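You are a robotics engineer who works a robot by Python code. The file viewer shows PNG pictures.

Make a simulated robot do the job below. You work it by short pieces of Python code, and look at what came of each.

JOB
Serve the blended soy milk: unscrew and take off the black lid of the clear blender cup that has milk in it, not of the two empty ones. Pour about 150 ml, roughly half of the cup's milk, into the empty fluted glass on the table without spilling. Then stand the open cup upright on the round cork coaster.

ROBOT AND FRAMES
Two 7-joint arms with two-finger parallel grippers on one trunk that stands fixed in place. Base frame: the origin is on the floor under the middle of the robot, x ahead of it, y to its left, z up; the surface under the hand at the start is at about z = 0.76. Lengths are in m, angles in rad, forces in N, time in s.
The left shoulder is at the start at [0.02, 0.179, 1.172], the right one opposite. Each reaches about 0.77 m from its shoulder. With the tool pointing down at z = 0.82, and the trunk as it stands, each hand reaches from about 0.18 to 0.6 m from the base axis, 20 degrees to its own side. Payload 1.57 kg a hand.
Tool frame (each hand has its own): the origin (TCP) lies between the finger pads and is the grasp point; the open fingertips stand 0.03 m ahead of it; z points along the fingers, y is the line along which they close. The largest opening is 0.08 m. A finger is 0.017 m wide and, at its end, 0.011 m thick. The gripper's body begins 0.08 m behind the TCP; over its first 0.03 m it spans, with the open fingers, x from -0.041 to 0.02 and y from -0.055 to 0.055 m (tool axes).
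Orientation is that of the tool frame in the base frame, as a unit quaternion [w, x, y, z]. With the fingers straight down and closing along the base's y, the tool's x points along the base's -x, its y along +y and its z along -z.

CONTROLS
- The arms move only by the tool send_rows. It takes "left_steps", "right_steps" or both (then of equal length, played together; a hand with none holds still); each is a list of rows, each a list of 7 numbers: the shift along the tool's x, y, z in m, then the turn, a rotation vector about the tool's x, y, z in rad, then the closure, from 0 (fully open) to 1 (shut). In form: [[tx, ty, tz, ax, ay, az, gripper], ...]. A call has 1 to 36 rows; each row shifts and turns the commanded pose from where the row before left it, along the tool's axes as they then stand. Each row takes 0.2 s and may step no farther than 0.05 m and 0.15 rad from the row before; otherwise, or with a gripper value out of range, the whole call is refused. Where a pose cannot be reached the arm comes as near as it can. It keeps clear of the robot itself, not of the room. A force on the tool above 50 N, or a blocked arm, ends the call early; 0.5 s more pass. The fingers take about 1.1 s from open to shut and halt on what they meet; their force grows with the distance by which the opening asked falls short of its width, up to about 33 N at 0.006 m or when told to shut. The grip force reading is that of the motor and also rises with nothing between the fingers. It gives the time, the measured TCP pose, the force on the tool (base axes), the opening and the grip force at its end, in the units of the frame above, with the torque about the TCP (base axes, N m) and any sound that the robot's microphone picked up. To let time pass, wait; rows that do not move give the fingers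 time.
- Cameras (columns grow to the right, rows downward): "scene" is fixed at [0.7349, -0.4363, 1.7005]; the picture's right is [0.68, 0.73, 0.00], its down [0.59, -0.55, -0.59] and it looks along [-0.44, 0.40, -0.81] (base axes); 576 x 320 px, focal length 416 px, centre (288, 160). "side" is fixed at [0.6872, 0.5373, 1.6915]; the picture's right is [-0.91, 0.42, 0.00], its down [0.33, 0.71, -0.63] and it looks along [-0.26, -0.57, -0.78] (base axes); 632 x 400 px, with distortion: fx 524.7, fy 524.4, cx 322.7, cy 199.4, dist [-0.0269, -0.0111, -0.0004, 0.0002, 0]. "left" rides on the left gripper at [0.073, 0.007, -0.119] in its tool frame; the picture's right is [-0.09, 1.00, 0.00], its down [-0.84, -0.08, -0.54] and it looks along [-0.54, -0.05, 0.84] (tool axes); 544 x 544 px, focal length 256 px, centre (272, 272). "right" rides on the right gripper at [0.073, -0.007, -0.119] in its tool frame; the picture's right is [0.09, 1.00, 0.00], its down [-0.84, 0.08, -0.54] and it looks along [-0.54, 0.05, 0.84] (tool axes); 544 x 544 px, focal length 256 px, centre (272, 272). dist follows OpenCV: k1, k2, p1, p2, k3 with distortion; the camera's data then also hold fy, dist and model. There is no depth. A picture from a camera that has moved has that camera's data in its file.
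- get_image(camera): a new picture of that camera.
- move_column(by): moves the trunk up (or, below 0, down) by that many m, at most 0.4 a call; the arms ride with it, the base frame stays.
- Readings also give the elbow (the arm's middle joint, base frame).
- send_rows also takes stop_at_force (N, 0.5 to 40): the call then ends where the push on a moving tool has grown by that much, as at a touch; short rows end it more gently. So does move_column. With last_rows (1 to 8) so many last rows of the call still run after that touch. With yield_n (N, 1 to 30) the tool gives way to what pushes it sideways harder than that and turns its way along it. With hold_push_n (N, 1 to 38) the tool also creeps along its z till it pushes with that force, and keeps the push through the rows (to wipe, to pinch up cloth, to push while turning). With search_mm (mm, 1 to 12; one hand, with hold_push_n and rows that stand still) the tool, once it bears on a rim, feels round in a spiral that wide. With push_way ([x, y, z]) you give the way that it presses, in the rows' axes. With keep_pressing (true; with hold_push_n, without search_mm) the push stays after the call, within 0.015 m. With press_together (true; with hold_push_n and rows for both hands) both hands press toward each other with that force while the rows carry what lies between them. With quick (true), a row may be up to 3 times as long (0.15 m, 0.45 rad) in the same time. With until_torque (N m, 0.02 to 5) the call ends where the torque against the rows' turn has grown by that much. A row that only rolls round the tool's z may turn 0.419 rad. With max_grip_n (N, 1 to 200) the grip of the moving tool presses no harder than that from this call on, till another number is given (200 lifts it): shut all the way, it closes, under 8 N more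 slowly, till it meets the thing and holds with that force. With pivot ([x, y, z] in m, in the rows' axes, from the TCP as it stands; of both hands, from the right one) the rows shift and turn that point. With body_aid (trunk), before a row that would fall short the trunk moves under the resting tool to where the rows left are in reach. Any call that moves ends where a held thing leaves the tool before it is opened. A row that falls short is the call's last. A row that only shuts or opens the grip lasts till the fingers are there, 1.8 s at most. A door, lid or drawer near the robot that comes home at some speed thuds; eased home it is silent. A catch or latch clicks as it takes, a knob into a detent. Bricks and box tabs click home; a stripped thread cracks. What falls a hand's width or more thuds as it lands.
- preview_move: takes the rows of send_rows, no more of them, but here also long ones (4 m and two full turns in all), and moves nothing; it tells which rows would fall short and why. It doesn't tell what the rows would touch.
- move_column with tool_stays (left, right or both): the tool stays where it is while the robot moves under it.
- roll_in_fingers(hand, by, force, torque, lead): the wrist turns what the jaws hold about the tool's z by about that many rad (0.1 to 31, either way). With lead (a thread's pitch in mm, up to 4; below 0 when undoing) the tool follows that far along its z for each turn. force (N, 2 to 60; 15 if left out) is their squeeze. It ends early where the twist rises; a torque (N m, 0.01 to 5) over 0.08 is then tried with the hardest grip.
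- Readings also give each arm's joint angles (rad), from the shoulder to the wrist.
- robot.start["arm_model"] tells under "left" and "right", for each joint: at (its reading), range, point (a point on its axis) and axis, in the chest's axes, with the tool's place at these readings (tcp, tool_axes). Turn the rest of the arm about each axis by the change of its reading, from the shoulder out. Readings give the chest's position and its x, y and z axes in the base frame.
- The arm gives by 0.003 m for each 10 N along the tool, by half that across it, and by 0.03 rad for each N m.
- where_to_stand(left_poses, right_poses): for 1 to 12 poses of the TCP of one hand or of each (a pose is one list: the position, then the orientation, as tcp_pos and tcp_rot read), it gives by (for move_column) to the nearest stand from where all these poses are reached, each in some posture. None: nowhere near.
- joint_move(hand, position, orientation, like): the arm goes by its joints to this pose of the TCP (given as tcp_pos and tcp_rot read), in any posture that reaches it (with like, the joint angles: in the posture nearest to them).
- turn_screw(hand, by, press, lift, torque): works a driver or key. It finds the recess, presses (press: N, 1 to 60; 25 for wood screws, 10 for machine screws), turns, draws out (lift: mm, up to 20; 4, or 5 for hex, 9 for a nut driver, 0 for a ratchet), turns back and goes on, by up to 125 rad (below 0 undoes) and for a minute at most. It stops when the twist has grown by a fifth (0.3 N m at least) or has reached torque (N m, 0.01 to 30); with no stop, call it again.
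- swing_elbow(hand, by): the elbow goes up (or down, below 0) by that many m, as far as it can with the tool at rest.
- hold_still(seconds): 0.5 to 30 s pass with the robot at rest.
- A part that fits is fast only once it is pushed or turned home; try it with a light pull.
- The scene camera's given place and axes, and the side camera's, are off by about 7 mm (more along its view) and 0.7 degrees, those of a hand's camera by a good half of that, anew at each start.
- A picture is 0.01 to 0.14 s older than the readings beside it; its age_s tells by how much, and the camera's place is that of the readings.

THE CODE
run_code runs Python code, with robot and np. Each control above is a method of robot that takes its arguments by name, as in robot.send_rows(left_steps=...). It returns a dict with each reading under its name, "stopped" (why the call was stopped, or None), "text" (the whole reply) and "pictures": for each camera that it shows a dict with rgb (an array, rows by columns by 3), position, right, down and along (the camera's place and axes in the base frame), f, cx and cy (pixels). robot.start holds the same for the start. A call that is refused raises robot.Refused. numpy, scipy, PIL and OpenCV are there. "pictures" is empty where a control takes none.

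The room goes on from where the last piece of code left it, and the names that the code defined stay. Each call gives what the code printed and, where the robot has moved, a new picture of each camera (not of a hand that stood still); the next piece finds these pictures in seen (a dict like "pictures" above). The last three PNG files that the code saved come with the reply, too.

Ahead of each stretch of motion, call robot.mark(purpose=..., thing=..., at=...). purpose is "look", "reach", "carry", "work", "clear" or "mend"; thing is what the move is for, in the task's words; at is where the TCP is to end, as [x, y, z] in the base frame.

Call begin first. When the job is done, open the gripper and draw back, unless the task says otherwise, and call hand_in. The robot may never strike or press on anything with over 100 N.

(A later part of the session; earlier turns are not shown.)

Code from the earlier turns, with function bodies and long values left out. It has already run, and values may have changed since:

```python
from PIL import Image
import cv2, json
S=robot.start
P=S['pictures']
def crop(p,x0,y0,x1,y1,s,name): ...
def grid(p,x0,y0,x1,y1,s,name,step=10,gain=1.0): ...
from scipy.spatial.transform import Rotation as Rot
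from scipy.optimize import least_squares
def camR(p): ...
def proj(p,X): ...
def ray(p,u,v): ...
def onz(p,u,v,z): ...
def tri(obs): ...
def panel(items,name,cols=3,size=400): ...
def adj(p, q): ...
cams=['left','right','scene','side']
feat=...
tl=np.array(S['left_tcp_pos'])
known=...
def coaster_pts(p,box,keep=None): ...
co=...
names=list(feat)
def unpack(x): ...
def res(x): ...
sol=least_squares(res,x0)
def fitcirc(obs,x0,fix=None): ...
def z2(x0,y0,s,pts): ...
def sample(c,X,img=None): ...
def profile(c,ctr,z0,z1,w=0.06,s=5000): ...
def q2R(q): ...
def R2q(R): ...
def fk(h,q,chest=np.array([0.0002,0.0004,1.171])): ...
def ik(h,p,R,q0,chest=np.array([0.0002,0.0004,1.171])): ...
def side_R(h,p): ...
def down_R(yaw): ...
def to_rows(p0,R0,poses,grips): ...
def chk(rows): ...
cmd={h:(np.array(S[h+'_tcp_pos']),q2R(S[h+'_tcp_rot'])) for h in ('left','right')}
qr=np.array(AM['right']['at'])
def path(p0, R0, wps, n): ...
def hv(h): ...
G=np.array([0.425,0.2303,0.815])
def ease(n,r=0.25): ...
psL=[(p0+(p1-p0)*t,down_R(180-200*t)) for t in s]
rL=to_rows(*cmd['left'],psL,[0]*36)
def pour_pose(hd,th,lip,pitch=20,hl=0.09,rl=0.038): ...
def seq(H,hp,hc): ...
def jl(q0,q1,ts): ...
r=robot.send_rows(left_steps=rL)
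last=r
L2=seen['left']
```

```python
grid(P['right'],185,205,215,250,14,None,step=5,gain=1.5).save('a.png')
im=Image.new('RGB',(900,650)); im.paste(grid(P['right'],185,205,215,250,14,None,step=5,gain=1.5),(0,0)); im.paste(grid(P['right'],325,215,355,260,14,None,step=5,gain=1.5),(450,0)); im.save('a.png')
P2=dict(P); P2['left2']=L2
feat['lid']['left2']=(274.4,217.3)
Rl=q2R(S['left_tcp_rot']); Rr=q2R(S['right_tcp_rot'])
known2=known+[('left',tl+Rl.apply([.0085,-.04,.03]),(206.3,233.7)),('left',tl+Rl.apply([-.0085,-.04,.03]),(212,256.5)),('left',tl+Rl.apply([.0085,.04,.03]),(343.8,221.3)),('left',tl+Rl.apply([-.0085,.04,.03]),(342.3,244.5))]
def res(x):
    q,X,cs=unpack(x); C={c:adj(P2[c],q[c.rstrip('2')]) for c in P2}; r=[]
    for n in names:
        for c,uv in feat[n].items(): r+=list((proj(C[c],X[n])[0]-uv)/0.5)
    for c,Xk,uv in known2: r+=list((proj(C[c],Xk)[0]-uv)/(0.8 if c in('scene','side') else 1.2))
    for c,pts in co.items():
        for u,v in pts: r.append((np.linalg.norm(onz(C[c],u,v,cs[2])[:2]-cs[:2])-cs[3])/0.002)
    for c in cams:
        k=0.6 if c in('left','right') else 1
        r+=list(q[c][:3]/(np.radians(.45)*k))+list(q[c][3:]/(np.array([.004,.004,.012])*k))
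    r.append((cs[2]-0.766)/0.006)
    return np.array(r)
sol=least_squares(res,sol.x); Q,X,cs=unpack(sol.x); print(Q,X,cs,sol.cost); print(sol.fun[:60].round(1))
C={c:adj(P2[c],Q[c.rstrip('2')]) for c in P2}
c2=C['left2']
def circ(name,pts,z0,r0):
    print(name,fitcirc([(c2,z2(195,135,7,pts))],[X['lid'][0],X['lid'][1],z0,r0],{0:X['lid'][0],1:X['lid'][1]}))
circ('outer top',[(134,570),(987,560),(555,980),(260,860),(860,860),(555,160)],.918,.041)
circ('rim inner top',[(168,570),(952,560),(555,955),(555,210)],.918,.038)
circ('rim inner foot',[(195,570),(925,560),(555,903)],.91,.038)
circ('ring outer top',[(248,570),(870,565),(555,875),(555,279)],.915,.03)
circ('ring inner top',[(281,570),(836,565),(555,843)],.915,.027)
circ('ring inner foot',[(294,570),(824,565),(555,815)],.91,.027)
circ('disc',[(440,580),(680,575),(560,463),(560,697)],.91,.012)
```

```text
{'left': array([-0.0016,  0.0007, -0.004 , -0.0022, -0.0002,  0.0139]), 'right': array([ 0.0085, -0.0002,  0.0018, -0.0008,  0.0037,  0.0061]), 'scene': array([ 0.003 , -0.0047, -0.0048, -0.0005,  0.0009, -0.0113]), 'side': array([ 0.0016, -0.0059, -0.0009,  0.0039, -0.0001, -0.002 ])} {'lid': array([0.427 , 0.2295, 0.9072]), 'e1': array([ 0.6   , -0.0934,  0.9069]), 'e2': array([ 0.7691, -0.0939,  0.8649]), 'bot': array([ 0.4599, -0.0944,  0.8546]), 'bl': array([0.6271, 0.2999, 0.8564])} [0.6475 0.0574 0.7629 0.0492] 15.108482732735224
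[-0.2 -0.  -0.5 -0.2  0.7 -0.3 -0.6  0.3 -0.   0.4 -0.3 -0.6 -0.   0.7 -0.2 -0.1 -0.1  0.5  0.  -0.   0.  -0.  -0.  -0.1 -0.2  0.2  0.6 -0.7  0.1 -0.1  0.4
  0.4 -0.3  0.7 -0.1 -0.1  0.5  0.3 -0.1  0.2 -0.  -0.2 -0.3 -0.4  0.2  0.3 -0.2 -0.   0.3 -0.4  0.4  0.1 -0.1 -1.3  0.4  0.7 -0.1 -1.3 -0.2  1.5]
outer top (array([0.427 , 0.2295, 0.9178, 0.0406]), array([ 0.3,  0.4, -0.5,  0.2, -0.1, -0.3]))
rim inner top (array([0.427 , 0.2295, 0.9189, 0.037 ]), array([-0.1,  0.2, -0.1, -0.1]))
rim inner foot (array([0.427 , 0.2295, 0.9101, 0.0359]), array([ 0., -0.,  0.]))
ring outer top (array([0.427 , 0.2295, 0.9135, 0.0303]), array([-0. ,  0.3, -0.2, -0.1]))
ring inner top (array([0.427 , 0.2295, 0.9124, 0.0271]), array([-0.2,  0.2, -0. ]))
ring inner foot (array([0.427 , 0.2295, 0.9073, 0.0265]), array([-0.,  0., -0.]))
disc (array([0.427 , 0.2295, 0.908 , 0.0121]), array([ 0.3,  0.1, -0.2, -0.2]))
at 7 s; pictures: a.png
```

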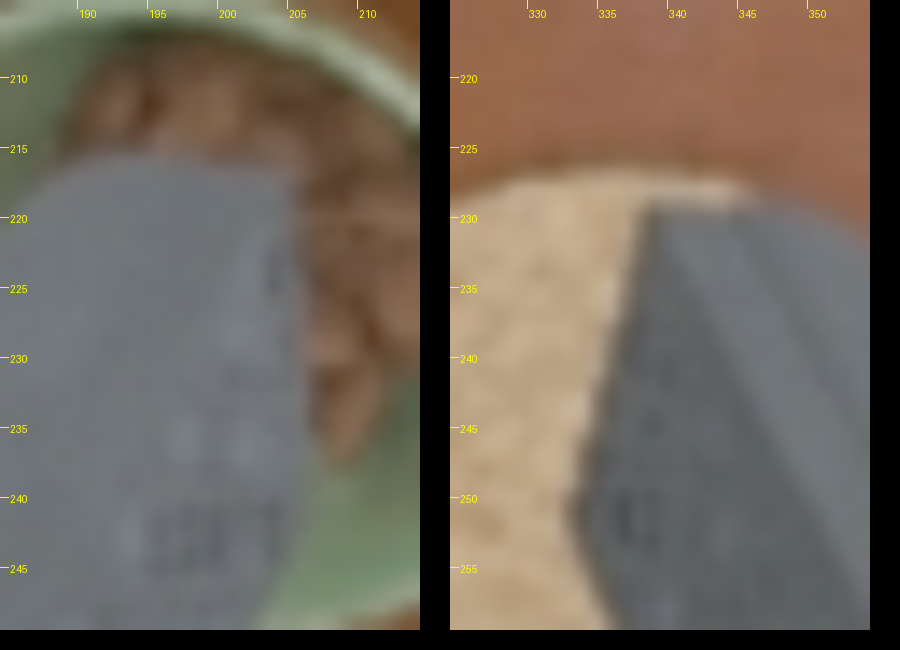

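```python
cup=np.array([0.427,0.2295]); G=np.array([0.427,0.2295,0.815]); CO=np.array([0.6475,0.0574,0.763])
obs=[(C['side'],z2(298,108,10,[(100,225),(140,135),(290,82),(430,125),(490,225),(440,325),(290,372),(160,335)])),
(C['scene'],z2(204,178,10,[(100,300),(150,195),(300,133),(440,190),(487,300),(430,420),(280,477),(150,420)])),
(C['right'],z2(140,0,9,[(132,30),(128,180),(165,400),(300,595),(520,682),(700,605),(785,450),(803,290),(760,70)]))]
g=fitcirc(obs,[.32,-.21,.89,.04]); print('glass',g); GL=g[0][:3]
PIT=15; H=47; Rg=side_R(H,PIT)
pre=G-0.09*hv(H)+[0,0,0.01]
def segdist(a,b,ctr,r,top):
    ts=np.linspace(0,1,30)[:,None]; p=a+(b-a)*ts
    return np.hypot(np.maximum(np.linalg.norm(p[:,:2]-ctr[:2],axis=1)-r,0),np.maximum(p[:,2]-top,0)).min()
def elbow_circle(w,sh=np.array([0.02,-0.179,1.171]),l1=0.294,l2=0.270):
    d=np.linalg.norm(w-sh); u=(w-sh)/d; a=(l1*l1-l2*l2+d*d)/(2*d); rr=np.sqrt(max(l1*l1-a*a,0))
    e1=np.array([0,0,-1.])-u*(-u[2]); e1/=np.linalg.norm(e1); e2=np.cross(e1,u)
    return [(s,sh+a*u+rr*(np.cos(np.radians(s))*e1+np.sin(np.radians(s))*e2)) for s in range(-100,101,20)]
for T in (pre,G):
    w=T-0.21*Rg.apply([0,0,1])
    print([(s,e.round(2).tolist(),round(segdist(w,e,GL,.044,GL[2]),3)) for s,e in elbow_circle(w)])
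qr=np.array(last['right_joint angles'])
qg,e,pts=ik('right',pre,Rg,np.array([1.15,0.3,-2.0,1.7,-0.5,-0.8,-1.3])); print(qg,pts[3])
qm=(qr+qg)/2+np.array([0,0.75,0,0.85,0,-0.35,0])
def bez(t): return (1-t)**2*qr+2*t*(1-t)*qm+t*t*qg
for t in np.linspace(0,1,11):
    q=bez(t); p,R,pts=fk('right',q); tip=p+R.apply([0,0,.03])
    print(round(t,1),q.round(2),p,pts[3],pts[5],'tip-cup',round(np.linalg.norm(tip[:2]-cup),3),'glass',round(min(segdist(pts[3],pts[5],GL,.044,GL[2]),segdist(tip,pts[5],GL,.044,GL[2])),3))
```

```text
glass (array([ 0.3179, -0.2135,  0.892 ,  0.0436]), array([ 0.9,  0.1, -0.5, -0.2, -0.1, -0.6, -0.8, -0.5,  0.4, -0.2, -0.3,  0.2, -0.2, -0.3, -0. ,  1.1, -0.2,  0.7, -0.9, -0.7,  0.3,  0.2,  0.2,  0.3,  0.1]))
[(-100, [0.02, 0.08, 1.04], np.float64(0.202)), (-80, [-0.02, 0.05, 0.99], np.float64(0.202)), (-60, [-0.03, 0.0, 0.95], np.float64(0.202)), (-40, [-0.03, -0.06, 0.91], np.float64(0.202)), (-20, [-0.01, -0.11, 0.89], np.float64(0.2)), (0, [0.03, -0.17, 0.88], np.float64(0.185)), (20, [0.08, -0.21, 0.89], np.float64(0.156)), (40, [0.14, -0.24, 0.91], np.float64(0.117)), (60, [0.2, -0.24, 0.95], np.float64(0.083)), (80, [0.25, -0.23, 0.99], np.float64(0.083)), (100, [0.28, -0.2, 1.04], np.float64(0.109))]
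[(-100, [0.07, 0.07, 1.03], np.float64(0.252)), (-80, [0.05, 0.05, 0.99], np.float64(0.252)), (-60, [0.04, 0.02, 0.95], np.float64(0.249)), (-40, [0.05, -0.02, 0.92], np.float64(0.239)), (-20, [0.06, -0.07, 0.9], np.float64(0.218)), (0, [0.1, -0.11, 0.9], np.float64(0.188)), (20, [0.13, -0.14, 0.9], np.float64(0.149)), (40, [0.18, -0.16, 0.92], np.float64(0.11)), (60, [0.22, -0.17, 0.95], np.float64(0.091)), (80, [0.25, -0.16, 0.99], np.float64(0.105)), (100, [0.27, -0.13, 1.03], np.float64(0.136))]
[ 0.9937  0.2401 -2.0274  1.7287 -0.6901 -0.9112 -1.2539] [ 0.2556 -0.2234  1.0029]
0.0 [ 1.92  0.44 -1.35  1.25 -1.37  2.   -2.24] [ 0.4501 -0.1075  1.1783] [ 0.2771 -0.2784  1.2696] [ 0.45   -0.1079  1.3883] tip-cup 0.338 glass 0.285
0.1 [ 1.82  0.56 -1.42  1.46 -1.3   1.65 -2.14] [ 0.4581 -0.0711  1.1216] [ 0.2729 -0.309   1.2405] [ 0.445  -0.1188  1.3257] tip-cup 0.296 glass 0.258
0.2 [ 1.73  0.64 -1.49  1.62 -1.23  1.31 -2.05] [ 0.4471 -0.0285  1.0761] [ 0.2668 -0.3305  1.2132] [ 0.4337 -0.1238  1.2628] tip-cup 0.245 glass 0.25
0.3 [ 1.64  0.7  -1.56  1.75 -1.16  0.98 -1.95] [0.4264 0.0137 1.044 ] [ 0.2612 -0.3439  1.1879] [ 0.4171 -0.1237  1.2026] tip-cup 0.196 glass 0.257
0.4 [ 1.55  0.72 -1.62  1.85 -1.1   0.67 -1.85] [0.4058 0.0507 1.0231] [ 0.2575 -0.3499  1.1638] [ 0.3969 -0.1189  1.1466] tip-cup 0.156 glass 0.247
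0.5 [ 1.45  0.72 -1.69  1.92 -1.03  0.37 -1.75] [0.3923 0.0801 1.0069] [ 0.2564 -0.3488  1.14  ] [ 0.3743 -0.1098  1.0948] tip-cup 0.126 glass 0.212
0.6 [ 1.36  0.68 -1.76  1.95 -0.96  0.09 -1.65] [0.3875 0.1019 0.9873] [ 0.2577 -0.3405  1.1154] [ 0.3501 -0.0961  1.0464] tip-cup 0.105 glass 0.169
0.7 [ 1.27  0.62 -1.83  1.94 -0.89 -0.18 -1.55] [0.3881 0.1181 0.9582] [ 0.2603 -0.3246  1.0891] [ 0.3243 -0.0774  1.0006] tip-cup 0.089 glass 0.133
0.8 [ 1.18  0.52 -1.89  1.91 -0.83 -0.44 -1.45] [0.388  0.1317 0.9182] [ 0.2626 -0.3003  1.0609] [ 0.296  -0.0531  0.957 ] tip-cup 0.076 glass 0.107
0.9 [ 1.09  0.4  -1.96  1.83 -0.76 -0.68 -1.35] [0.3815 0.1458 0.8711] [ 0.2619 -0.2668  1.0315] [ 0.264  -0.0224  0.916 ] tip-cup 0.066 glass 0.093
1.0 [ 0.99  0.24 -2.03  1.73 -0.69 -0.91 -1.25] [0.3656 0.1637 0.825 ] [ 0.2556 -0.2234  1.0029] [0.2273 0.0153 0.8793] tip-cup 0.061 glass 0.089
at 7 s; pictures: none, as the robot has not moved
```

```python
qm=(qr+qg)/2+np.array([0,0.9,0,1.0,0,-0.3,0])
cmd['right']=(np.array(last['right_tcp_pos']),q2R(last['right_tcp_rot']))
N=33; s=ease(N,0.22)
p00,R00,_=fk('right',qr); dp=cmd['right'][0]-p00; dR=(cmd['right'][1]*R00.inv()).as_rotvec()
psR=[]
for t in s:
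    p,R,pts=fk('right',bez(t)); psR.append((p+dp*(1-t),Rot.from_rotvec(dR*(1-t))*R))
rR=to_rows(*cmd['right'],psR,[0]*N); print(chk(rR),psR[-1][0])
for p,R in psR[14::2]: print(p,round(np.linalg.norm((p+R.apply([0,0,.03]))[:2]-cup),3))
for a in (2.9,-2.2):
    print(a,robot.preview_move(right_steps=rR+[[0,0,0,0,0,a/2,0]]*2)['text'])
```

```text
(np.float64(0.0229), np.float64(0.1188)) [0.3656 0.1637 0.825 ]
[0.3812 0.0462 1.0165] 0.164
[0.3731 0.0668 1.0058] 0.145
[0.3712 0.0837 0.9923] 0.128
[0.3736 0.0979 0.9731] 0.113
[0.3776 0.1105 0.9467] 0.099
[0.38  0.123 0.914] 0.087
[0.3784 0.1368 0.8777] 0.076
[0.3728 0.1507 0.847 ] 0.067
[0.3674 0.1607 0.8295] 0.062
[0.3656 0.1637 0.825 ] 0.061
2.9 every row is in reach
-2.2 every row is in reach
at 7 s; pictures: scene, side
```

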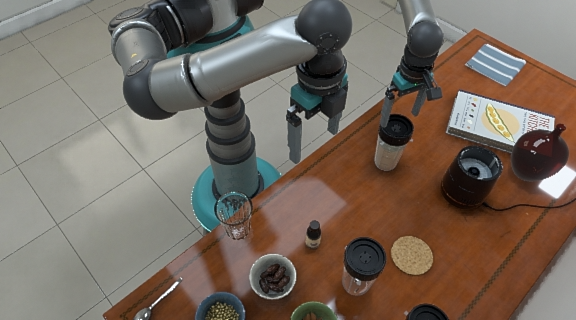

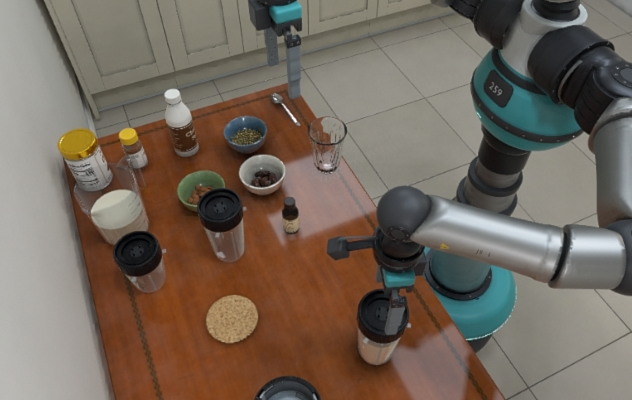

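```python
for a in (3.6,4.2,4.8,-2.7,-3.3,-3.9):
    print(a,robot.preview_move(right_steps=rR+[[0,0,0,0,0,a/3,0]]*3)['text'])
```

```text
3.6 every row is in reach
4.2 every row is in reach
4.8 every row is in reach
-2.7 every row is in reach
-3.3 right hand would fall short: row 36 (row 36: joint 5, 7 at its end (1 is at the shoulder); short by 0.001 m and 0.611 rad; another posture of the arm reaches the last pose; with body_aid the robot looks for a place from which the rows are in reach)
-3.9 right hand would fall short: row 36 (row 36: joint 5, 7 at its end (1 is at the shoulder); short by 0.001 m and 1.204 rad; another posture of the arm reaches the last pose; with body_aid the robot looks for a place from which the rows are in reach)
at 7 s; pictures: scene, side
```

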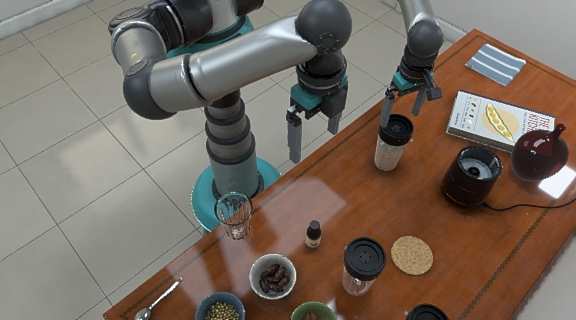

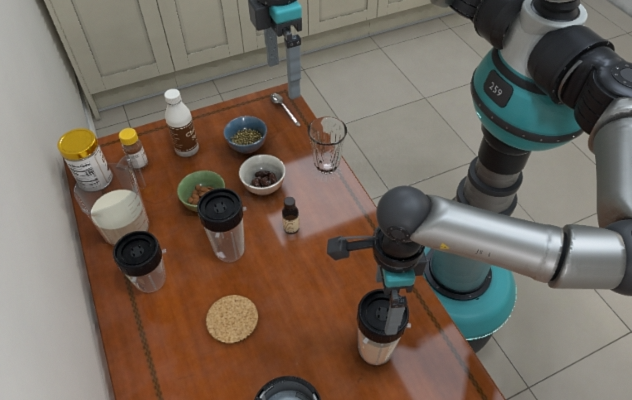

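```python
def ik_el(h,p,R,el,q0,chest):
    def r(q):
        a,b,pts=fk(h,q,chest); return np.r_[(a-p)*100,(b*R.inv()).as_rotvec()*30,(pts[3]-el)*3]
    s=least_squares(r,q0); return s.x
def wrapb(q):
    q=q.copy()
    if q[5]<0: q[5]*=-1; q[4]+=np.pi; q[6]+=np.pi
    q[4]=(q[4]+np.pi+1.2)%(2*np.pi)-np.pi-1.2; q[6]=(q[6]+np.pi)%(2*np.pi)-np.pi; return q
def table(nm,T,R,dz,sw=(0,20,40,60,80)):
    ch=np.array([0,0,1.171+dz]); w=T-0.21*R.apply([0,0,1]); print(nm,'dz',dz,'dist',round(np.linalg.norm(w-ch-[0.02,-0.179,0]),3))
    q=np.array([0.5,0.1,-1.0,1.4,-2.5,0.6,0.])
    for s,e in elbow_circle(w,ch+[0.02,-0.179,0]):
        if s in sw:
            q=ik_el('right',T,R,e,q,ch); print('   ',s,wrapb(q).round(2),e.round(2),'glass',round(segdist(w,e,GL,.044,GL[2]),3))
for h,p,dz in ((47,15,0),(60,20,0),(75,20,0),(47,20,-0.1),(60,20,-0.1)):
    table(f'grasp {h} {p}',G,side_R(h,p),dz)
for h,p,dz in ((12,20,-0.1),(12,20,-0.2),(12,25,-0.15)):
    table(f'coaster {h} {p}',CO+[0,0,.055],side_R(h,p),dz,sw=(-20,0,20,40))
```

```text
grasp 47 15 dz 0 dist 0.48
    0 [ 0.2  -0.19 -0.75  1.3  -2.95  0.26 -0.2 ] [ 0.1  -0.11  0.9 ] glass 0.188
    20 [ 0.35 -0.06 -1.02  1.3  -3.48  0.28  0.63] [ 0.13 -0.14  0.9 ] glass 0.149
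    40 [ 0.54  0.02 -1.3   1.3  -3.77  0.39  1.22] [ 0.18 -0.16  0.92] glass 0.11
    60 [ 0.74  0.05 -1.59  1.3  -3.85  0.52  1.61] [ 0.22 -0.17  0.95] glass 0.091
    80 [ 0.94  0.02 -1.88  1.3  -3.82  0.67  1.91] [ 0.25 -0.16  0.99] glass 0.105
grasp 60 20 dz 0 dist 0.482
    0 [ 0.26 -0.2  -0.63  1.29 -2.38  0.55 -0.82] [ 0.11 -0.11  0.9 ] glass 0.165
    20 [ 0.4  -0.05 -0.9   1.29 -2.42  0.4  -0.47] [ 0.15 -0.14  0.91] glass 0.13
    40 [ 0.57  0.05 -1.19  1.29 -2.67  0.27  0.08] [ 0.19 -0.17  0.93] glass 0.096
    60 [ 0.77  0.1  -1.49  1.29 -3.25  0.23  0.96] [ 0.23 -0.18  0.96] glass 0.083
    80 [ 0.97  0.08 -1.79  1.29 -3.73  0.31  1.74] [ 0.26 -0.18  1.  ] glass 0.1
grasp 75 20 dz 0 dist 0.505
    0 [ 0.38 -0.22 -0.51  1.12 -2.05  0.81 -1.24] [ 0.15 -0.1   0.92] glass 0.142
    20 [ 0.49 -0.08 -0.79  1.12 -1.83  0.64 -1.14] [ 0.17 -0.14  0.92] glass 0.112
    40 [ 0.63  0.02 -1.09  1.12 -1.58  0.45 -1.09] [ 0.2  -0.16  0.94] glass 0.087
    60 [ 0.8   0.08 -1.4   1.12 -1.19  0.26 -1.19] [ 0.23 -0.18  0.97] glass 0.082
    80 [ 0.98  0.08 -1.71  1.12 -0.1   0.13 -2.  ] [ 0.26 -0.18  1.  ] glass 0.097
grasp 47 20 dz -0.1 dist 0.422
    0 [ 0.24 -0.23 -0.74  1.65 -3.07  0.76 -0.07] [ 0.11 -0.09  0.8 ] glass 0.188
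    20 [ 0.43 -0.07 -0.96  1.65 -3.13  0.75  0.32] [ 0.16 -0.14  0.81] glass 0.134
    40 [ 0.65  0.05 -1.21  1.65 -3.18  0.76  0.71] [ 0.21 -0.17  0.84] glass 0.078
    60 [ 0.89  0.1  -1.47  1.65 -3.23  0.77  1.09] [ 0.25 -0.18  0.89] glass 0.031
    80 [ 1.14  0.09 -1.75  1.65 -3.27  0.8   1.46] [ 0.28 -0.18  0.94] glass 0.05
grasp 60 20 dz -0.1 dist 0.431
    0 [ 0.29 -0.22 -0.62  1.6  -2.64  0.84 -0.49] [ 0.12 -0.1   0.81] glass 0.165
    20 [ 0.46 -0.04 -0.86  1.6  -2.64  0.71 -0.17] [ 0.17 -0.15  0.82] glass 0.118
    40 [ 0.66  0.09 -1.11  1.6  -2.71  0.59  0.21] [ 0.21 -0.18  0.85] glass 0.068
    60 [ 0.89  0.17 -1.4   1.6  -2.88  0.5   0.69] [ 0.25 -0.2   0.89] glass 0.024
    80 [ 1.13  0.17 -1.69  1.6  -3.14  0.47  1.24] [ 0.28 -0.2   0.94] glass 0.045
coaster 12 20 dz -0.1 dist 0.51
    -20 [ 0.61 -0.43 -0.04  1.08 -3.52  0.52  0.05] [ 0.19 -0.06  0.87] glass 0.141
    0 [ 0.65 -0.27 -0.33  1.08 -3.51  0.59  0.38] [ 0.21 -0.09  0.86] glass 0.11
    20 [ 0.73 -0.11 -0.62  1.08 -3.46  0.65  0.69] [ 0.23 -0.13  0.87] glass 0.074
    40 [ 0.85  0.01 -0.92  1.08 -3.39  0.7   0.97] [ 0.25 -0.16  0.89] glass 0.04
coaster 12 20 dz -0.2 dist 0.483
    -20 [ 0.71 -0.49 -0.03  1.28 -3.5   0.81 -0.03] [ 0.21 -0.04  0.79] glass 0.15
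    0 [ 0.74 -0.3  -0.31  1.28 -3.41  0.87  0.24] [ 0.23 -0.09  0.78] glass 0.11
    20 [ 0.83 -0.12 -0.57  1.28 -3.3   0.92  0.51] [ 0.25 -0.13  0.79] glass 0.064
    40 [ 0.96  0.04 -0.86  1.28 -3.19  0.94  0.78] [ 0.27 -0.17  0.82] glass 0.021
coaster 12 25 dz -0.15 dist 0.497
    -20 [ 0.69 -0.47 -0.03  1.18 -3.5   0.78 -0.  ] [ 0.21 -0.05  0.84] glass 0.146
    0 [ 0.73 -0.29 -0.31  1.18 -3.4   0.85  0.26] [ 0.22 -0.09  0.83] glass 0.109
    20 [ 0.81 -0.12 -0.59  1.18 -3.28  0.88  0.52] [ 0.25 -0.13  0.84] glass 0.067
    40 [ 0.93  0.02 -0.88  1.18 -3.16  0.9   0.78] [ 0.27 -0.16  0.86] glass 0.028
at 7 s; pictures: none, as the robot has not moved
```

```python
for T,h,p in (([0.375,0.05,0.93],40,15),([0.35,0.08,0.90],47,15),([0.36,0.07,0.92],45,15),([0.34,0.10,0.87],47,15)):
    T=np.array(T); q1,e,pts=ik('right',T,side_R(h,p),np.array([1.2,0.55,-1.95,1.95,-0.7,-0.7,-1.3])); print(T,q1.round(2),pts[3])
    o=[]
    for t in np.linspace(0,1,21):
        pp,R,pts=fk('right',qr+(q1-qr)*t); tip=pp+R.apply([0,0,.03])
        o.append((np.linalg.norm(tip[:2]-cup),min(segdist(pts[3],pts[5],GL,.044,GL[2]),segdist(tip,pts[5],GL,.044,GL[2])),tip[2]))
    print('   min tip-cup, glass, z',np.array(o).min(0))
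```

```text
[0.375 0.05  0.93 ] [ 1.2   0.65 -1.98  2.26 -0.5  -1.02 -1.42] [ 0.2461 -0.3352  1.0704]
   min tip-cup, glass, z [0.0692 0.1338 0.9222]
[0.35 0.08 0.9 ] [ 1.13  0.59 -2.01  2.18 -0.61 -0.93 -1.4 ] [ 0.2466 -0.3188  1.0496]
   min tip-cup, glass, z [0.0685 0.1161 0.8922]
[0.36 0.07 0.92] [ 1.18  0.62 -2.    2.23 -0.55 -0.96 -1.42] [ 0.2494 -0.3262  1.0643]
   min tip-cup, glass, z [0.0691 0.1284 0.9122]
[0.34 0.1  0.87] [ 1.03  0.5  -2.01  2.08 -0.68 -0.95 -1.39] [ 0.2434 -0.2965  1.0229]
   min tip-cup, glass, z [0.0567 0.1012 0.8622]
at 7 s; pictures: none, as the robot has not moved
```

```python
for T,h,p in (([0.39,0.0,0.97],42,20),([0.38,-0.01,0.98],42,25),([0.37,0.0,0.97],47,22),([0.36,0.02,0.95],47,20),([0.40,-0.03,0.99],35,25)):
  for q0 in ([1.2,0.75,-1.95,2.1,-0.7,-0.7,-1.3],[1.0,0.8,-1.6,2.1,-0.2,-0.6,-2.0]):
    T=np.array(T); q1,e,pts=ik('right',T,side_R(h,p),np.array(q0)); print(T,h,p,q1.round(2),pts[3])
    o=[]
    for t in np.linspace(0,1,21):
        pp,R,pts=fk('right',qr+(q1-qr)*t); tip=pp+R.apply([0,0,.03])
        o.append((np.linalg.norm(tip[:2]-cup),min(segdist(pts[3],pts[5],GL,.044,GL[2]),segdist(tip,pts[5],GL,.044,GL[2])),tip[2]))
    print('   min tip-cup, glass, z',np.array(o).min(0))
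```

```text
[0.39 0.   0.97] 42 20 [ 1.47  0.87 -2.04  2.38 -0.27 -0.82 -1.46] [ 0.2259 -0.3842  1.1374]
   min tip-cup, glass, z [0.112  0.1513 0.9597]
[0.39 0.   0.97] 42 20 [ 1.02  0.93 -1.54  2.38 -0.06 -0.77 -1.88] [ 0.1881 -0.3953  1.0681]
   min tip-cup, glass, z [0.1107 0.1513 0.9597]
[ 0.38 -0.01  0.98] 42 25 [ 1.62  0.89 -2.1   2.45 -0.08 -0.82 -1.51] [ 0.2238 -0.3889  1.1664]
   min tip-cup, glass, z [0.1164 0.1635 0.9673]
[ 0.38 -0.01  0.98] 42 25 [ 1.13  0.97 -1.57  2.45  0.13 -0.83 -1.95] [ 0.1912 -0.4025  1.0913]
   min tip-cup, glass, z [0.114  0.1635 0.9673]
[0.37 0.   0.97] 47 22 [ 1.54  0.9  -2.11  2.42 -0.25 -0.73 -1.48] [ 0.2198 -0.3919  1.1511]
   min tip-cup, glass, z [0.1258 0.1524 0.9588]
[0.37 0.   0.97] 47 22 [ 1.08  0.98 -1.59  2.42  0.02 -0.69 -1.94] [ 0.1832 -0.4051  1.0823]
   min tip-cup, glass, z [0.1224 0.1524 0.9588]
[0.36 0.02 0.95] 47 20 [ 1.39  0.83 -2.06  2.39 -0.37 -0.81 -1.46] [ 0.2298 -0.3763  1.1193]
   min tip-cup, glass, z [0.1106 0.1462 0.9397]
[0.36 0.02 0.95] 47 20 [ 0.95  0.9  -1.57  2.39 -0.15 -0.73 -1.9 ] [ 0.1846 -0.3897  1.0522]
   min tip-cup, glass, z [0.11   0.1462 0.9397]
[ 0.4  -0.03  0.99] 35 25 [ 1.61  0.91 -2.05  2.44 -0.   -0.91 -1.52] [ 0.219  -0.3935  1.1667]
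   min tip-cup, glass, z [0.1127 0.1651 0.9773]
[ 0.4  -0.03  0.99] 35 25 [ 1.14  0.97 -1.52  2.44  0.15 -0.93 -1.91] [ 0.1907 -0.4037  1.0935]
   min tip-cup, glass, z [0.1122 0.1651 0.9773]
at 7 s; pictures: none, as the robot has not moved
```

```python
T=np.array([0.385,0.0,0.955]); R1=side_R(48,20)
q1,e,pts=ik('right',T,R1,np.array([1.3,0.8,-1.95,2.2,-0.4,-0.65,-1.45])); print(q1,pts[3])
o=[]
for t in np.linspace(0,1,21):
    pp,R,pts=fk('right',qr+(q1-qr)*t); tip=pp+R.apply([0,0,.03])
    o.append((np.linalg.norm(tip[:2]-cup),min(segdist(pts[3],pts[5],GL,.044,GL[2]),segdist(tip,pts[5],GL,.044,GL[2])),tip[2]))
o=np.array(o).min(0); print(o)
assert o[0]>0.115
robot.mark(purpose="reach",thing="blender cup with milk",at=[float(v) for v in G])
r=robot.joint_move(hand='right',position=[float(v) for v in T],orientation=[float(v) for v in R2q(R1)],like=[float(v) for v in q1]); print(r['text']); last=r
cmd['right']=(T,R1)
```

```text
[ 1.3905  0.922  -1.9937  2.3227 -0.3311 -0.6295 -1.4995] [ 0.2115 -0.3953  1.1244]
[0.1302 0.133  0.9447]
clock: 11.4
left_tcp_pos: [0.4265, 0.2311, 0.9717]
left_tcp_rot: [0.0, 0.985, -0.172, -0.001]
left_wrist_force: [0.3, -0.2, -0.9]
left_wrist_torque: [-0.02, 0.0, -0.03]
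left_width: 0.0799
left_finger_force: 0.1
left_joint angles: [1.607, 0.941, -1.59, 1.712, 1.597, -1.58, -2.716]
left_elbow: [0.2138, 0.3979, 1.1794]
right_tcp_pos: [0.3843, -0.0005, 0.9552]
right_tcp_rot: [-0.232, 0.749, 0.334, 0.523]
right_wrist_force: [0.5, -0.1, 0.1]
right_wrist_torque: [0.02, -0.04, -0.03]
right_width: 0.0798
right_finger_force: 0.1
right_joint angles: [1.395, 0.916, -2.002, 2.32, -0.337, -0.634, -1.492]
right_elbow: [0.2124, -0.3962, 1.1248]
trunk travel left (down, up): [-0.225, 0.345]
chest position: [0.0, -0.0001, 1.1709]
chest axes: [[1.0, 0.0, 0.0], [0.0, 1.0, 0.0], [0.0, 0.0, 1.0]]
at 11 s; pictures: scene, right, side
```

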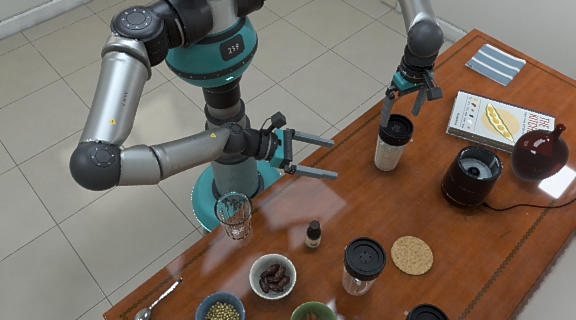

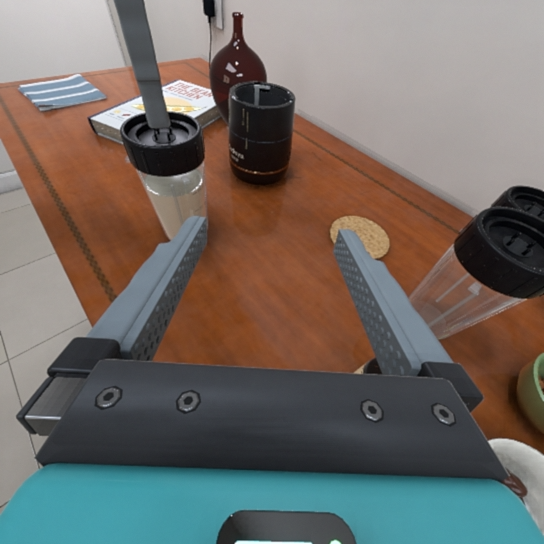

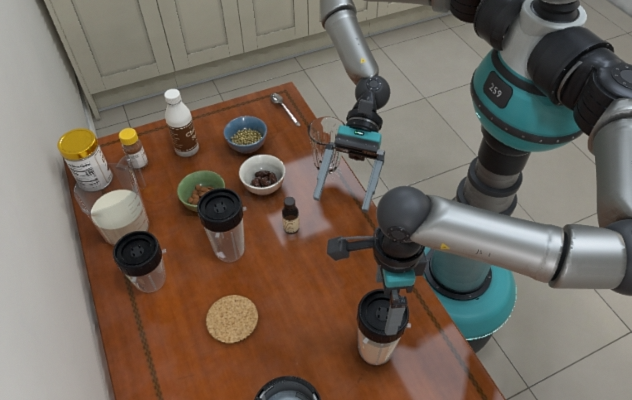

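```python
R1pic=seen['right']
def seq2(H,hp,hc,pit,dz=0.0,zc=0.945):
    Rg=side_R(H,pit); d=np.array([0,0,-dz])
    w=[(G-0.09*hv(H)+[0,0,0.01],Rg),(G,Rg),(np.array([0.43,0.2,0.88])+d*0.5,Rg),(np.array([0.435,0.08,zc])+d,Rg),(np.array([0.44,-0.08,zc])+d,side_R((H+hp)/2,pit)),(GL-0.115*hv(hp+90)+[0,0,zc-GL[2]]+d,side_R(hp,pit))]
    w+=[pour_pose(hp,45,GL+[0,0,0.05]+d,pit),pour_pose(hp,80,GL+[0,0,0.03]+d,pit),pour_pose(hp,45,GL+[0,0,0.05]+d,pit),(GL-0.115*hv(hp+90)+[0,0,zc-GL[2]]+d,side_R(hp,pit))]
    w+=[(np.array([0.46,-0.08,zc])+d,side_R((hp*2+hc)/3,pit)),(np.array([0.53,0.05,zc])+d,side_R((hp+2*hc)/3,pit)),(CO+[0,0,0.14],side_R(hc,pit)),(CO+[0,0,0.054],side_R(hc,pit)),(CO+[0,0,0.07]-0.09*hv(hc),side_R(hc,pit))]
    return w
for a in ((47,70,12,15),(47,47,12,15),(47,35,12,15),(47,47,12,15,0.15),(47,60,12,15,0.15),(47,47,12,20),(47,70,12,20)):
    w=seq2(*a); rows=to_rows(*cmd['right'],w,[0]*len(w))
    print(a,robot.preview_move(right_steps=rows)['text'])
```

```text
(47, 70, 12, 15) every row is in reach
(47, 47, 12, 15) every row is in reach
(47, 35, 12, 15) every row is in reach
(47, 47, 12, 15, 0.15) every row is in reach
(47, 60, 12, 15, 0.15) every row is in reach
(47, 47, 12, 20) right hand would fall short: row 7, 8, 9, 10 (row 7: joint 7 at its end (1 is at the shoulder); short by 0.023 m and 0.401 rad; another posture of the arm reaches the last pose; with body_aid the robot looks for a place from which the rows are in reach)
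(47, 70, 12, 20) right hand would fall short: row 12, 13, 14, 15 (row 12: joint 5 at its end (1 is at the shoulder); short by 0.009 m and 0.017 rad; another posture of the arm reaches the last pose; with body_aid the robot looks for a place from which the rows are in reach)
at 11 s; pictures: scene, side
```

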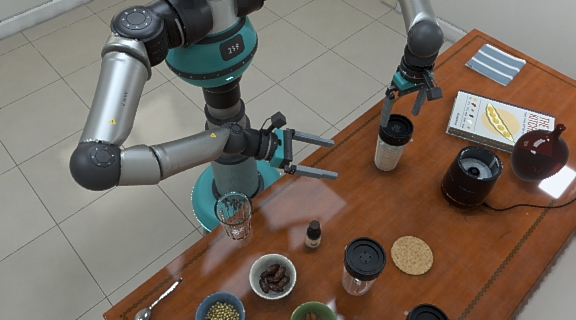

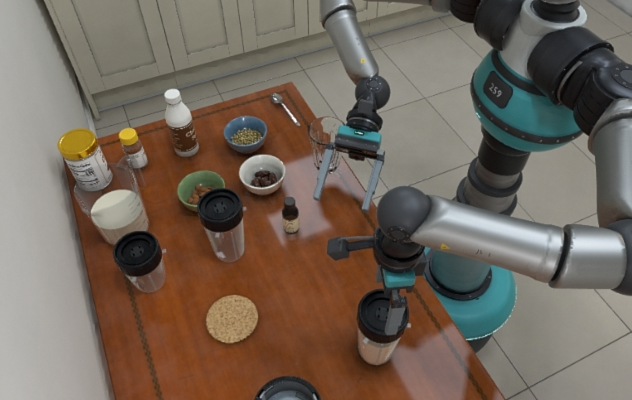

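```python
def go(h,wps,n,grip,ez=0.25,**kw):
    ps=path(*cmd[h],wps,n)
    g=grip if hasattr(grip,'__len__') else [grip]*n
    rows=to_rows(*cmd[h],ps,g); print('max step',chk(rows))
    r=robot.send_rows(**{h+'_steps':rows},**kw); print(r['text'])
    cmd[h]=ps[-1]
    if r['stopped']: cmd[h]=(np.array(r[h+'_tcp_pos']),q2R(r[h+'_tcp_rot']))
    global last; last=r
    return r
Rg=side_R(47,15); pre=G-0.075*hv(47)+[0,0,0.004]
r=go('right',[(np.array([0.358,0.115,0.865]),Rg),(pre,Rg)],13,0)
R2pic=seen['right'] if False else r['pictures']['right']
c3=adj(R2pic,Q['right'])
im=np.asarray(R2pic['rgb']).copy(); im=cv2.resize(im,None,fx=2,fy=2,interpolation=cv2.INTER_CUBIC)
th=np.linspace(0,2*np.pi,60)
for z,rr in ((0.762,0.0305),(0.815,0.0355),(0.887,0.0415),(0.918,0.0406)):
    for u,v in proj(c3,np.stack([cup[0]+rr*np.cos(th),cup[1]+rr*np.sin(th),0*th+z],1)):
        cv2.circle(im,(int(round(2*u+.5)),int(round(2*v+.5))),1,(0,255,0),-1)
Image.fromarray(im).save('a.png')
```

```text
max step (np.float64(0.0223), np.float64(0.016))
clock: 14.4
left_tcp_pos: [0.4265, 0.2311, 0.9718]
left_tcp_rot: [0.0, 0.985, -0.172, -0.001]
left_wrist_force: [-0.7, 0.5, 0.0]
left_wrist_torque: [0.01, -0.03, -0.03]
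left_width: 0.0799
left_finger_force: 0.1
left_joint angles: [1.609, 0.941, -1.59, 1.712, 1.597, -1.581, -2.716]
left_elbow: [0.2133, 0.3981, 1.1787]
right_tcp_pos: [0.3768, 0.1759, 0.82]
right_tcp_rot: [-0.242, 0.727, 0.317, 0.558]
right_wrist_force: [0.3, 0.1, 0.1]
right_wrist_torque: [-0.02, 0.03, -0.05]
right_width: 0.0798
right_finger_force: 0.0
right_joint angles: [0.902, 0.234, -1.901, 1.649, -0.703, -0.806, -1.337]
right_elbow: [0.2395, -0.2192, 0.9865]
right joints allow a turn about the tool's z of: [4.538, -2.269]
trunk travel left (down, up): [-0.225, 0.345]
chest position: [0.0005, -0.0014, 1.1706]
chest axes: [[1.0, 0.0, 0.0], [0.0, 1.0, 0.0], [0.0, 0.0, 1.0]]
Traceback (most recent call last):
  File "code25", line 13, in <module>
    R2pic=seen['right'] if False else r['pictures']['right']
                                      ~~~~~~~~~~~~~^^^^^^^^^
KeyError: 'right'
at 14 s; pictures: scene, right, side
```

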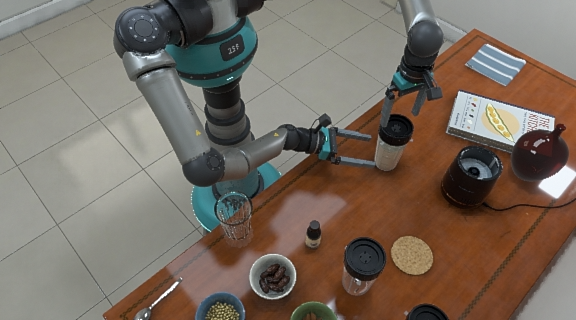

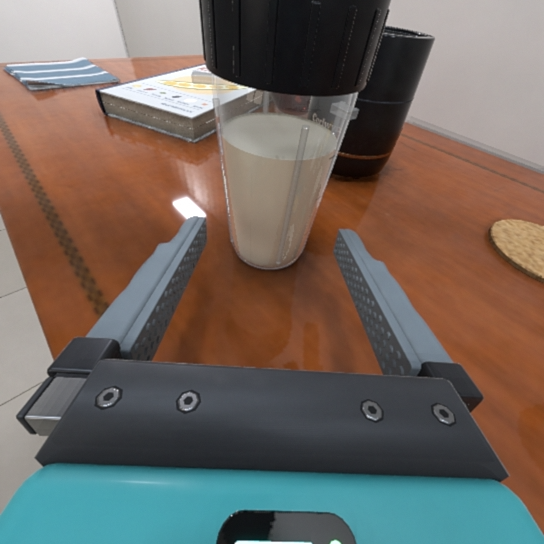

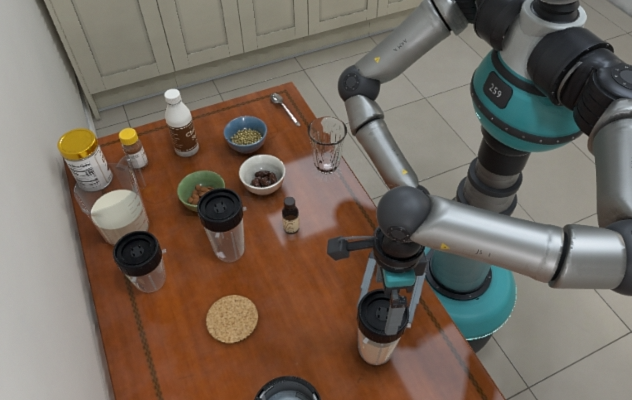

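```python
R2pic=seen['right']; print({a:b for a,b in R2pic.items() if a!='rgb'})
c3=adj(R2pic,Q['right'])
def overlay(c,circs,box,s,name,gain=1.0):
    x0,y0,x1,y1=box
    im=np.array(grid(c,x0,y0,x1,y1,s,None,gain=gain))
    th=np.linspace(0,2*np.pi,48,endpoint=False)
    for cx,cy,z,rr in circs:
        for u,v in proj(c,np.stack([cx+rr*np.cos(th),cy+rr*np.sin(th),0*th+z],1)):
            if abs(u)<1e4 and abs(v)<1e4: cv2.circle(im,(int(round((u+.5-x0)*s)),int(round((v+.5-y0)*s))),1,(0,255,0),-1)
    Image.fromarray(im).save(name)
overlay(c3,[(*cup,z,rr) for z,rr in ((0.762,0.0305),(0.815,0.0355),(0.887,0.0415))],(170,0,410,285),4,'a.png',1.3)
# right fingertips
Rr2=q2R(last['right_tcp_rot']); t=np.array(last['right_tcp_pos'])
print([proj(c3,t+Rr2.apply([sx*.0085,sy*.04,.03]))[0].round(1) for sy in(-1,1) for sx in (1,-1)],'seen (205.3,217),(207,239),(338,229),(332.7,251)')
```

```text
{'position': array([0.3073, 0.1093, 0.9231]), 'right': array([ 0.7464, -0.6594,  0.0899]), 'down': array([-0.4465, -0.5964, -0.6671]), 'along': array([ 0.4935,  0.4577, -0.7396]), 'f': 256.2, 'cx': 272.0, 'cy': 272.0, 'age_s': 0.035}
[array([205.5, 215.5]), array([206.8, 240.9]), array([336.9, 227.3]), array([330.8, 251.5])] seen (205.3,217),(207,239),(338,229),(332.7,251)
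at 14 s; pictures: a.png
```

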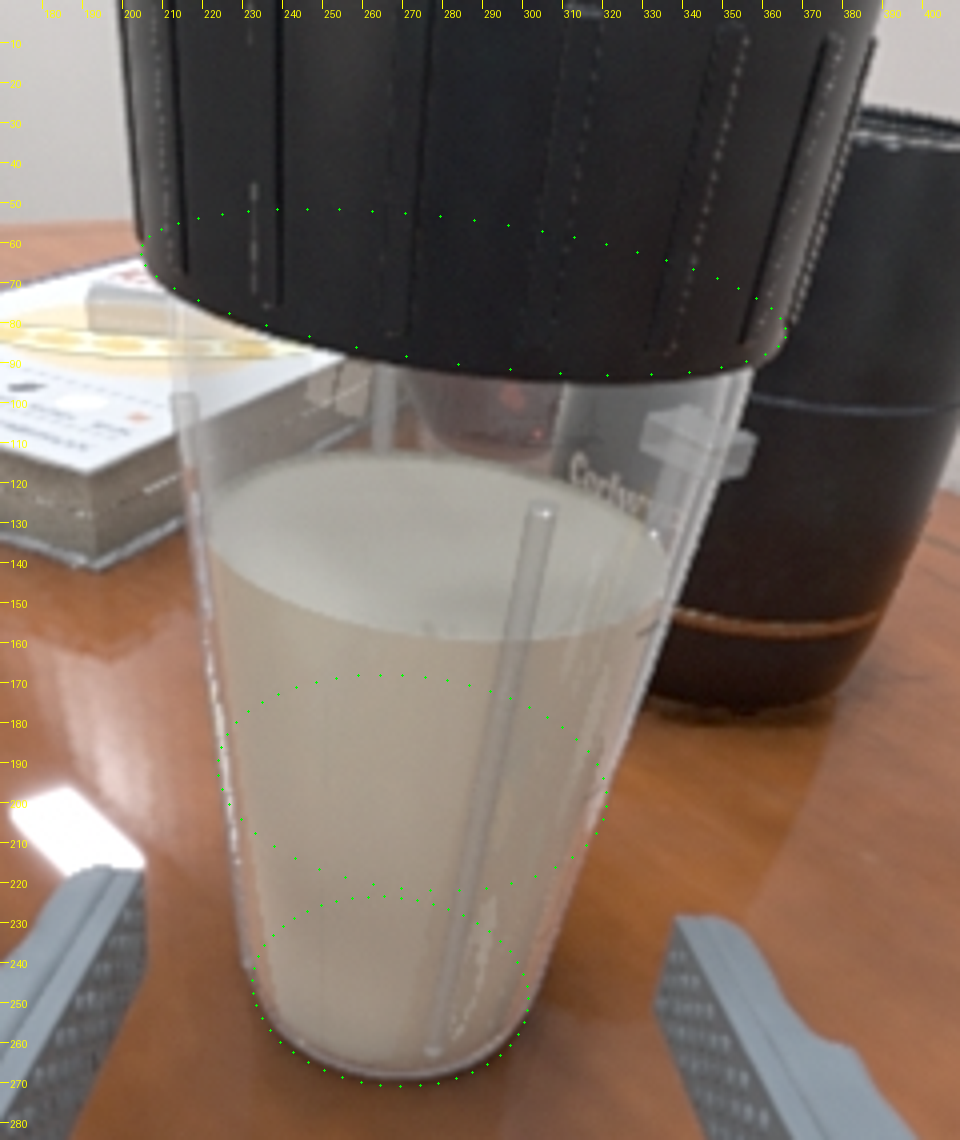

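```python
Z=lambda pts:z2(170,0,4,pts)
fx={0:cup[0],1:cup[1]}
print('milk',fitcirc([(c3,Z([(208,535),(260,475),(380,452),(520,472),(630,520),(668,580),(640,622),(520,639),(400,626),(280,590)]))],[*cup,.86,.035]))
print('milk fixed',fitcirc([(c3,Z([(208,535),(260,475),(380,452),(520,472),(630,520),(668,580),(640,622),(520,639),(400,626),(280,590)]))],[*cup,.86,.035],fx))
print('lid bottom',fitcirc([(c3,Z([(143,255),(200,303),(300,338),(450,370),(600,384),(720,376),(783,345)]))],[*cup,.887,.0415],fx))
print('cup bottom',fitcirc([(c3,Z([(255,1000),(290,1050),(395,1082),(490,1060),(533,1010)]))],[*cup,.762,.03],fx))
# silhouette radii: distance between the viewing ray and the axis
for (u,v) in Z([(168,310),(172,400),(190,560),(210,720),(228,870),(243,970),(755,372),(700,550),(650,705),(595,855),(545,990)]):
    o,d=ray(c3,u,v); t=((cup-o[:2])@d[:2])/(d[:2]@d[:2]); p=o+t*d
    print(round(u),round(v),'z',round(p[2],4),'r',round(np.linalg.norm(p[:2]-cup),4))
```

```text
milk (array([0.4421, 0.2437, 0.8481, 0.0394]), array([-1.2,  0.7, -0.4,  0.3,  0.8,  0.3, -1.9,  0.4,  1.5,  1.1]))
milk fixed (array([0.427 , 0.2295, 0.8555, 0.0351]), array([-0.3,  1.1, -0.2,  0.2,  0.4, -0.5, -2.4,  0.3,  1.6,  1.5]))
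lid bottom (array([0.427 , 0.2295, 0.8864, 0.0414]), array([ 0.2,  1. ,  0.7, -0.1, -0.8, -0.7, -0.4]))
cup bottom (array([0.427 , 0.2295, 0.764 , 0.0313]), array([ 0.6, -0.5,  0.1,  0.2, -0.4]))
212 77 z 0.8813 r 0.0387
212 100 z 0.8714 r 0.0389
217 140 z 0.8507 r 0.0379
222 180 z 0.8245 r 0.0363
226 217 z 0.7931 r 0.0345
230 242 z 0.7667 r 0.0324
358 92 z 0.8827 r 0.0392
344 137 z 0.8608 r 0.0387
332 176 z 0.8366 r 0.0379
318 213 z 0.8063 r 0.0357
306 247 z 0.7708 r 0.0331
at 14 s; pictures: none, as the robot has not moved
```

```python
G=np.array([*cup,0.812])
n=9
psR=path(*cmd['right'],[(G,Rg)],n)
xl=cmd['left'][1].apply([1,0,0])
errL=np.array(last['left_tcp_pos'])-cmd['left'][0]; print('left tracking offset',errL)
LT=np.array([*cup,0.957])-0.0275*xl
# rows are relative to the commanded pose; keep my own record of it
psL=path(*cmd['left'],[(LT,cmd['left'][1])],n)
rR=to_rows(*cmd['right'],psR,[0]*n)+[[0,0,0,0,0,0,0],[0,0,0,0,0,0,1]]
rL=to_rows(*cmd['left'],psL,[0]*n)+[[0]*7]*2
robot.mark(purpose="reach",thing="blender cup with milk",at=[float(v) for v in G])
r=robot.send_rows(left_steps=rL,right_steps=rR); print(r['text']); last=r
cmd['right']=psR[-1]; cmd['left']=psL[-1]; print(cmd['right'][0],cmd['left'][0])
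```

```text
left tracking offset [ 0.0015  0.0008 -0.0002]
clock: 17.5
left_tcp_pos: [0.4017, 0.2386, 0.957]
left_tcp_rot: [0.0, 0.985, -0.172, -0.001]
left_wrist_force: [0.2, 0.7, -0.5]
left_mean force: [-0.13, 0.12, -0.01]
left_wrist_torque: [-0.02, -0.03, 0.01]
left_width: 0.0799
left_finger_force: 0.0
left_joint angles: [1.578, 1.025, -1.595, 1.829, 1.573, -1.553, -2.681]
left_elbow: [0.1943, 0.4124, 1.1742]
right_tcp_pos: [0.4272, 0.2302, 0.8127]
right_tcp_rot: [-0.244, 0.727, 0.32, 0.557]
right_wrist_force: [-0.7, -0.5, -0.4]
right_mean force: [-0.27, 0.32, -0.07]
right_wrist_torque: [0.02, 0.0, -0.05]
right_width: 0.0682
right_finger_force: 32.8
right_joint angles: [0.908, 0.021, -1.84, 1.288, -0.698, -0.639, -1.262]
right_elbow: [0.2435, -0.1577, 0.9861]
left joints allow a turn about the tool's z of: [0.175, -5.585]
right joints allow a turn about the tool's z of: [2.793, -2.269]
trunk travel left (down, up): [-0.225, 0.345]
chest position: [0.0005, -0.0014, 1.1706]
chest axes: [[1.0, 0.0, 0.0], [0.0, 1.0, 0.0], [0.0, 0.0, 1.0]]
[0.427  0.2295 0.812 ] [0.4012 0.2389 0.957 ]
at 18 s; pictures: scene, right, left, side
```

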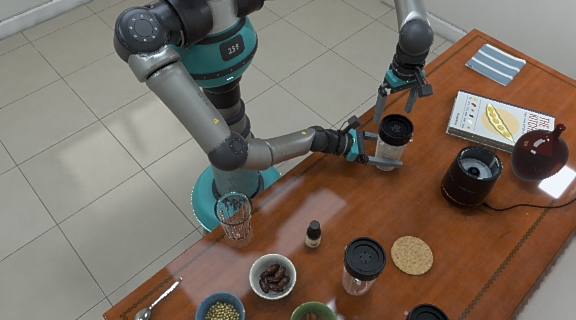

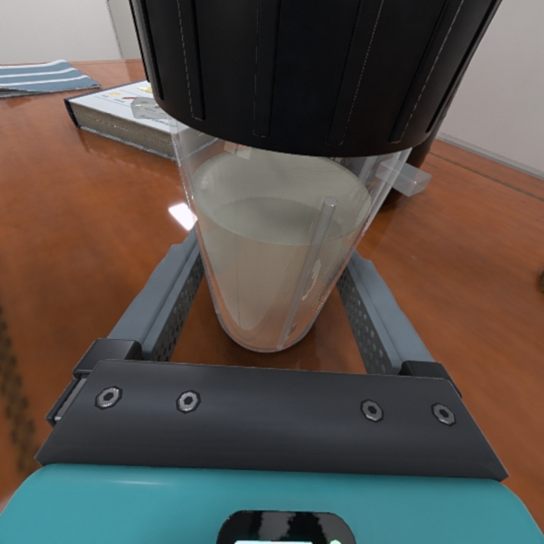

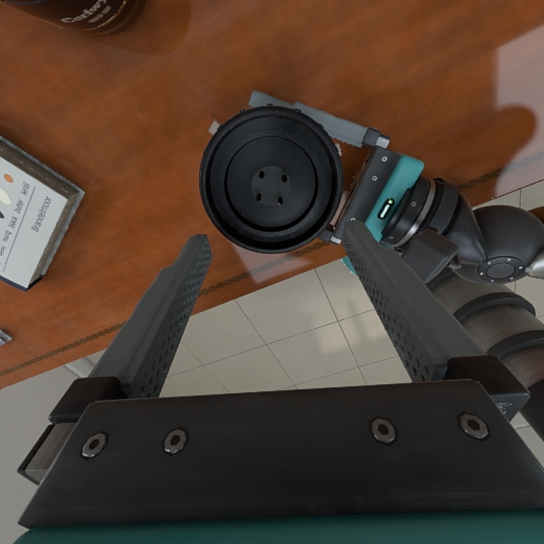

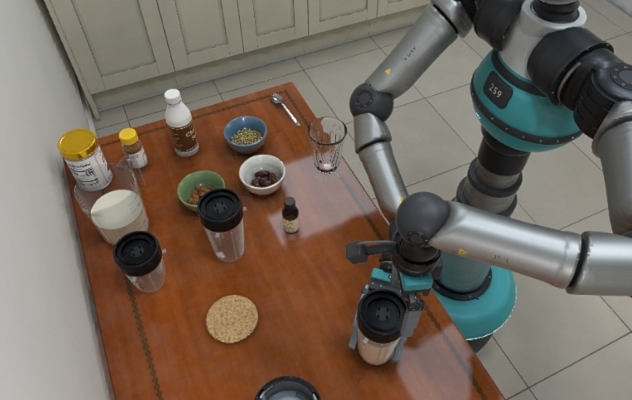

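```python
L3=seen['left']; c4=adj(L3,Q['left']); Rhold=seen['right']
overlay(c4,[(*cup,0.9178,0.0406),(*cup,0.908,0.0121)],(185,90,365,270),6,'a.png',1.8)
# automatic edge fit of the lid's outline on the wood side
g=np.asarray(L3['rgb']).astype(np.float32)
pts=[]
for a in np.radians(np.arange(0,360,10)):
    rs=np.arange(0.037,0.0445,0.0001)
    Xs=np.stack([cup[0]+rs*np.cos(a),cup[1]+rs*np.sin(a),0*rs+0.9178],1)
    v=sample(c4,Xs)[:,0]; gr=np.gradient(v); i=gr.argmax(); pts.append((np.degrees(a),rs[i],gr[i]))
pts=np.array(pts); print(pts[:,1].round(4)); m=pts[:,2]>0.5*np.median(pts[:,2])
A=np.stack([np.ones(m.sum()),np.cos(np.radians(pts[m,0])),np.sin(np.radians(pts[m,0]))],1); f=np.linalg.lstsq(A,pts[m,1],rcond=None)[0]; print(f)
Rl3=q2R(last['left_tcp_rot']); t=np.array(last['left_tcp_pos'])
print('lid in tool',Rl3.inv().apply(np.array([cup[0]+f[1],cup[1]+f[2],0.9178])-t))
```

```text
[0.0393 0.0394 0.0397 0.0398 0.0401 0.0403 0.0406 0.041  0.0411 0.0414 0.0416 0.0419 0.042  0.0423 0.0423 0.0425 0.0425 0.0424 0.0421 0.042  0.0387 0.0386
 0.0412 0.041  0.0406 0.0372 0.037  0.04   0.0397 0.0395 0.0393 0.0393 0.0392 0.0392 0.0392 0.0392]
[ 0.0405 -0.0012  0.001 ]
lid in tool [ 0.0255 -0.0006  0.0391]
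at 18 s; pictures: a.png
```

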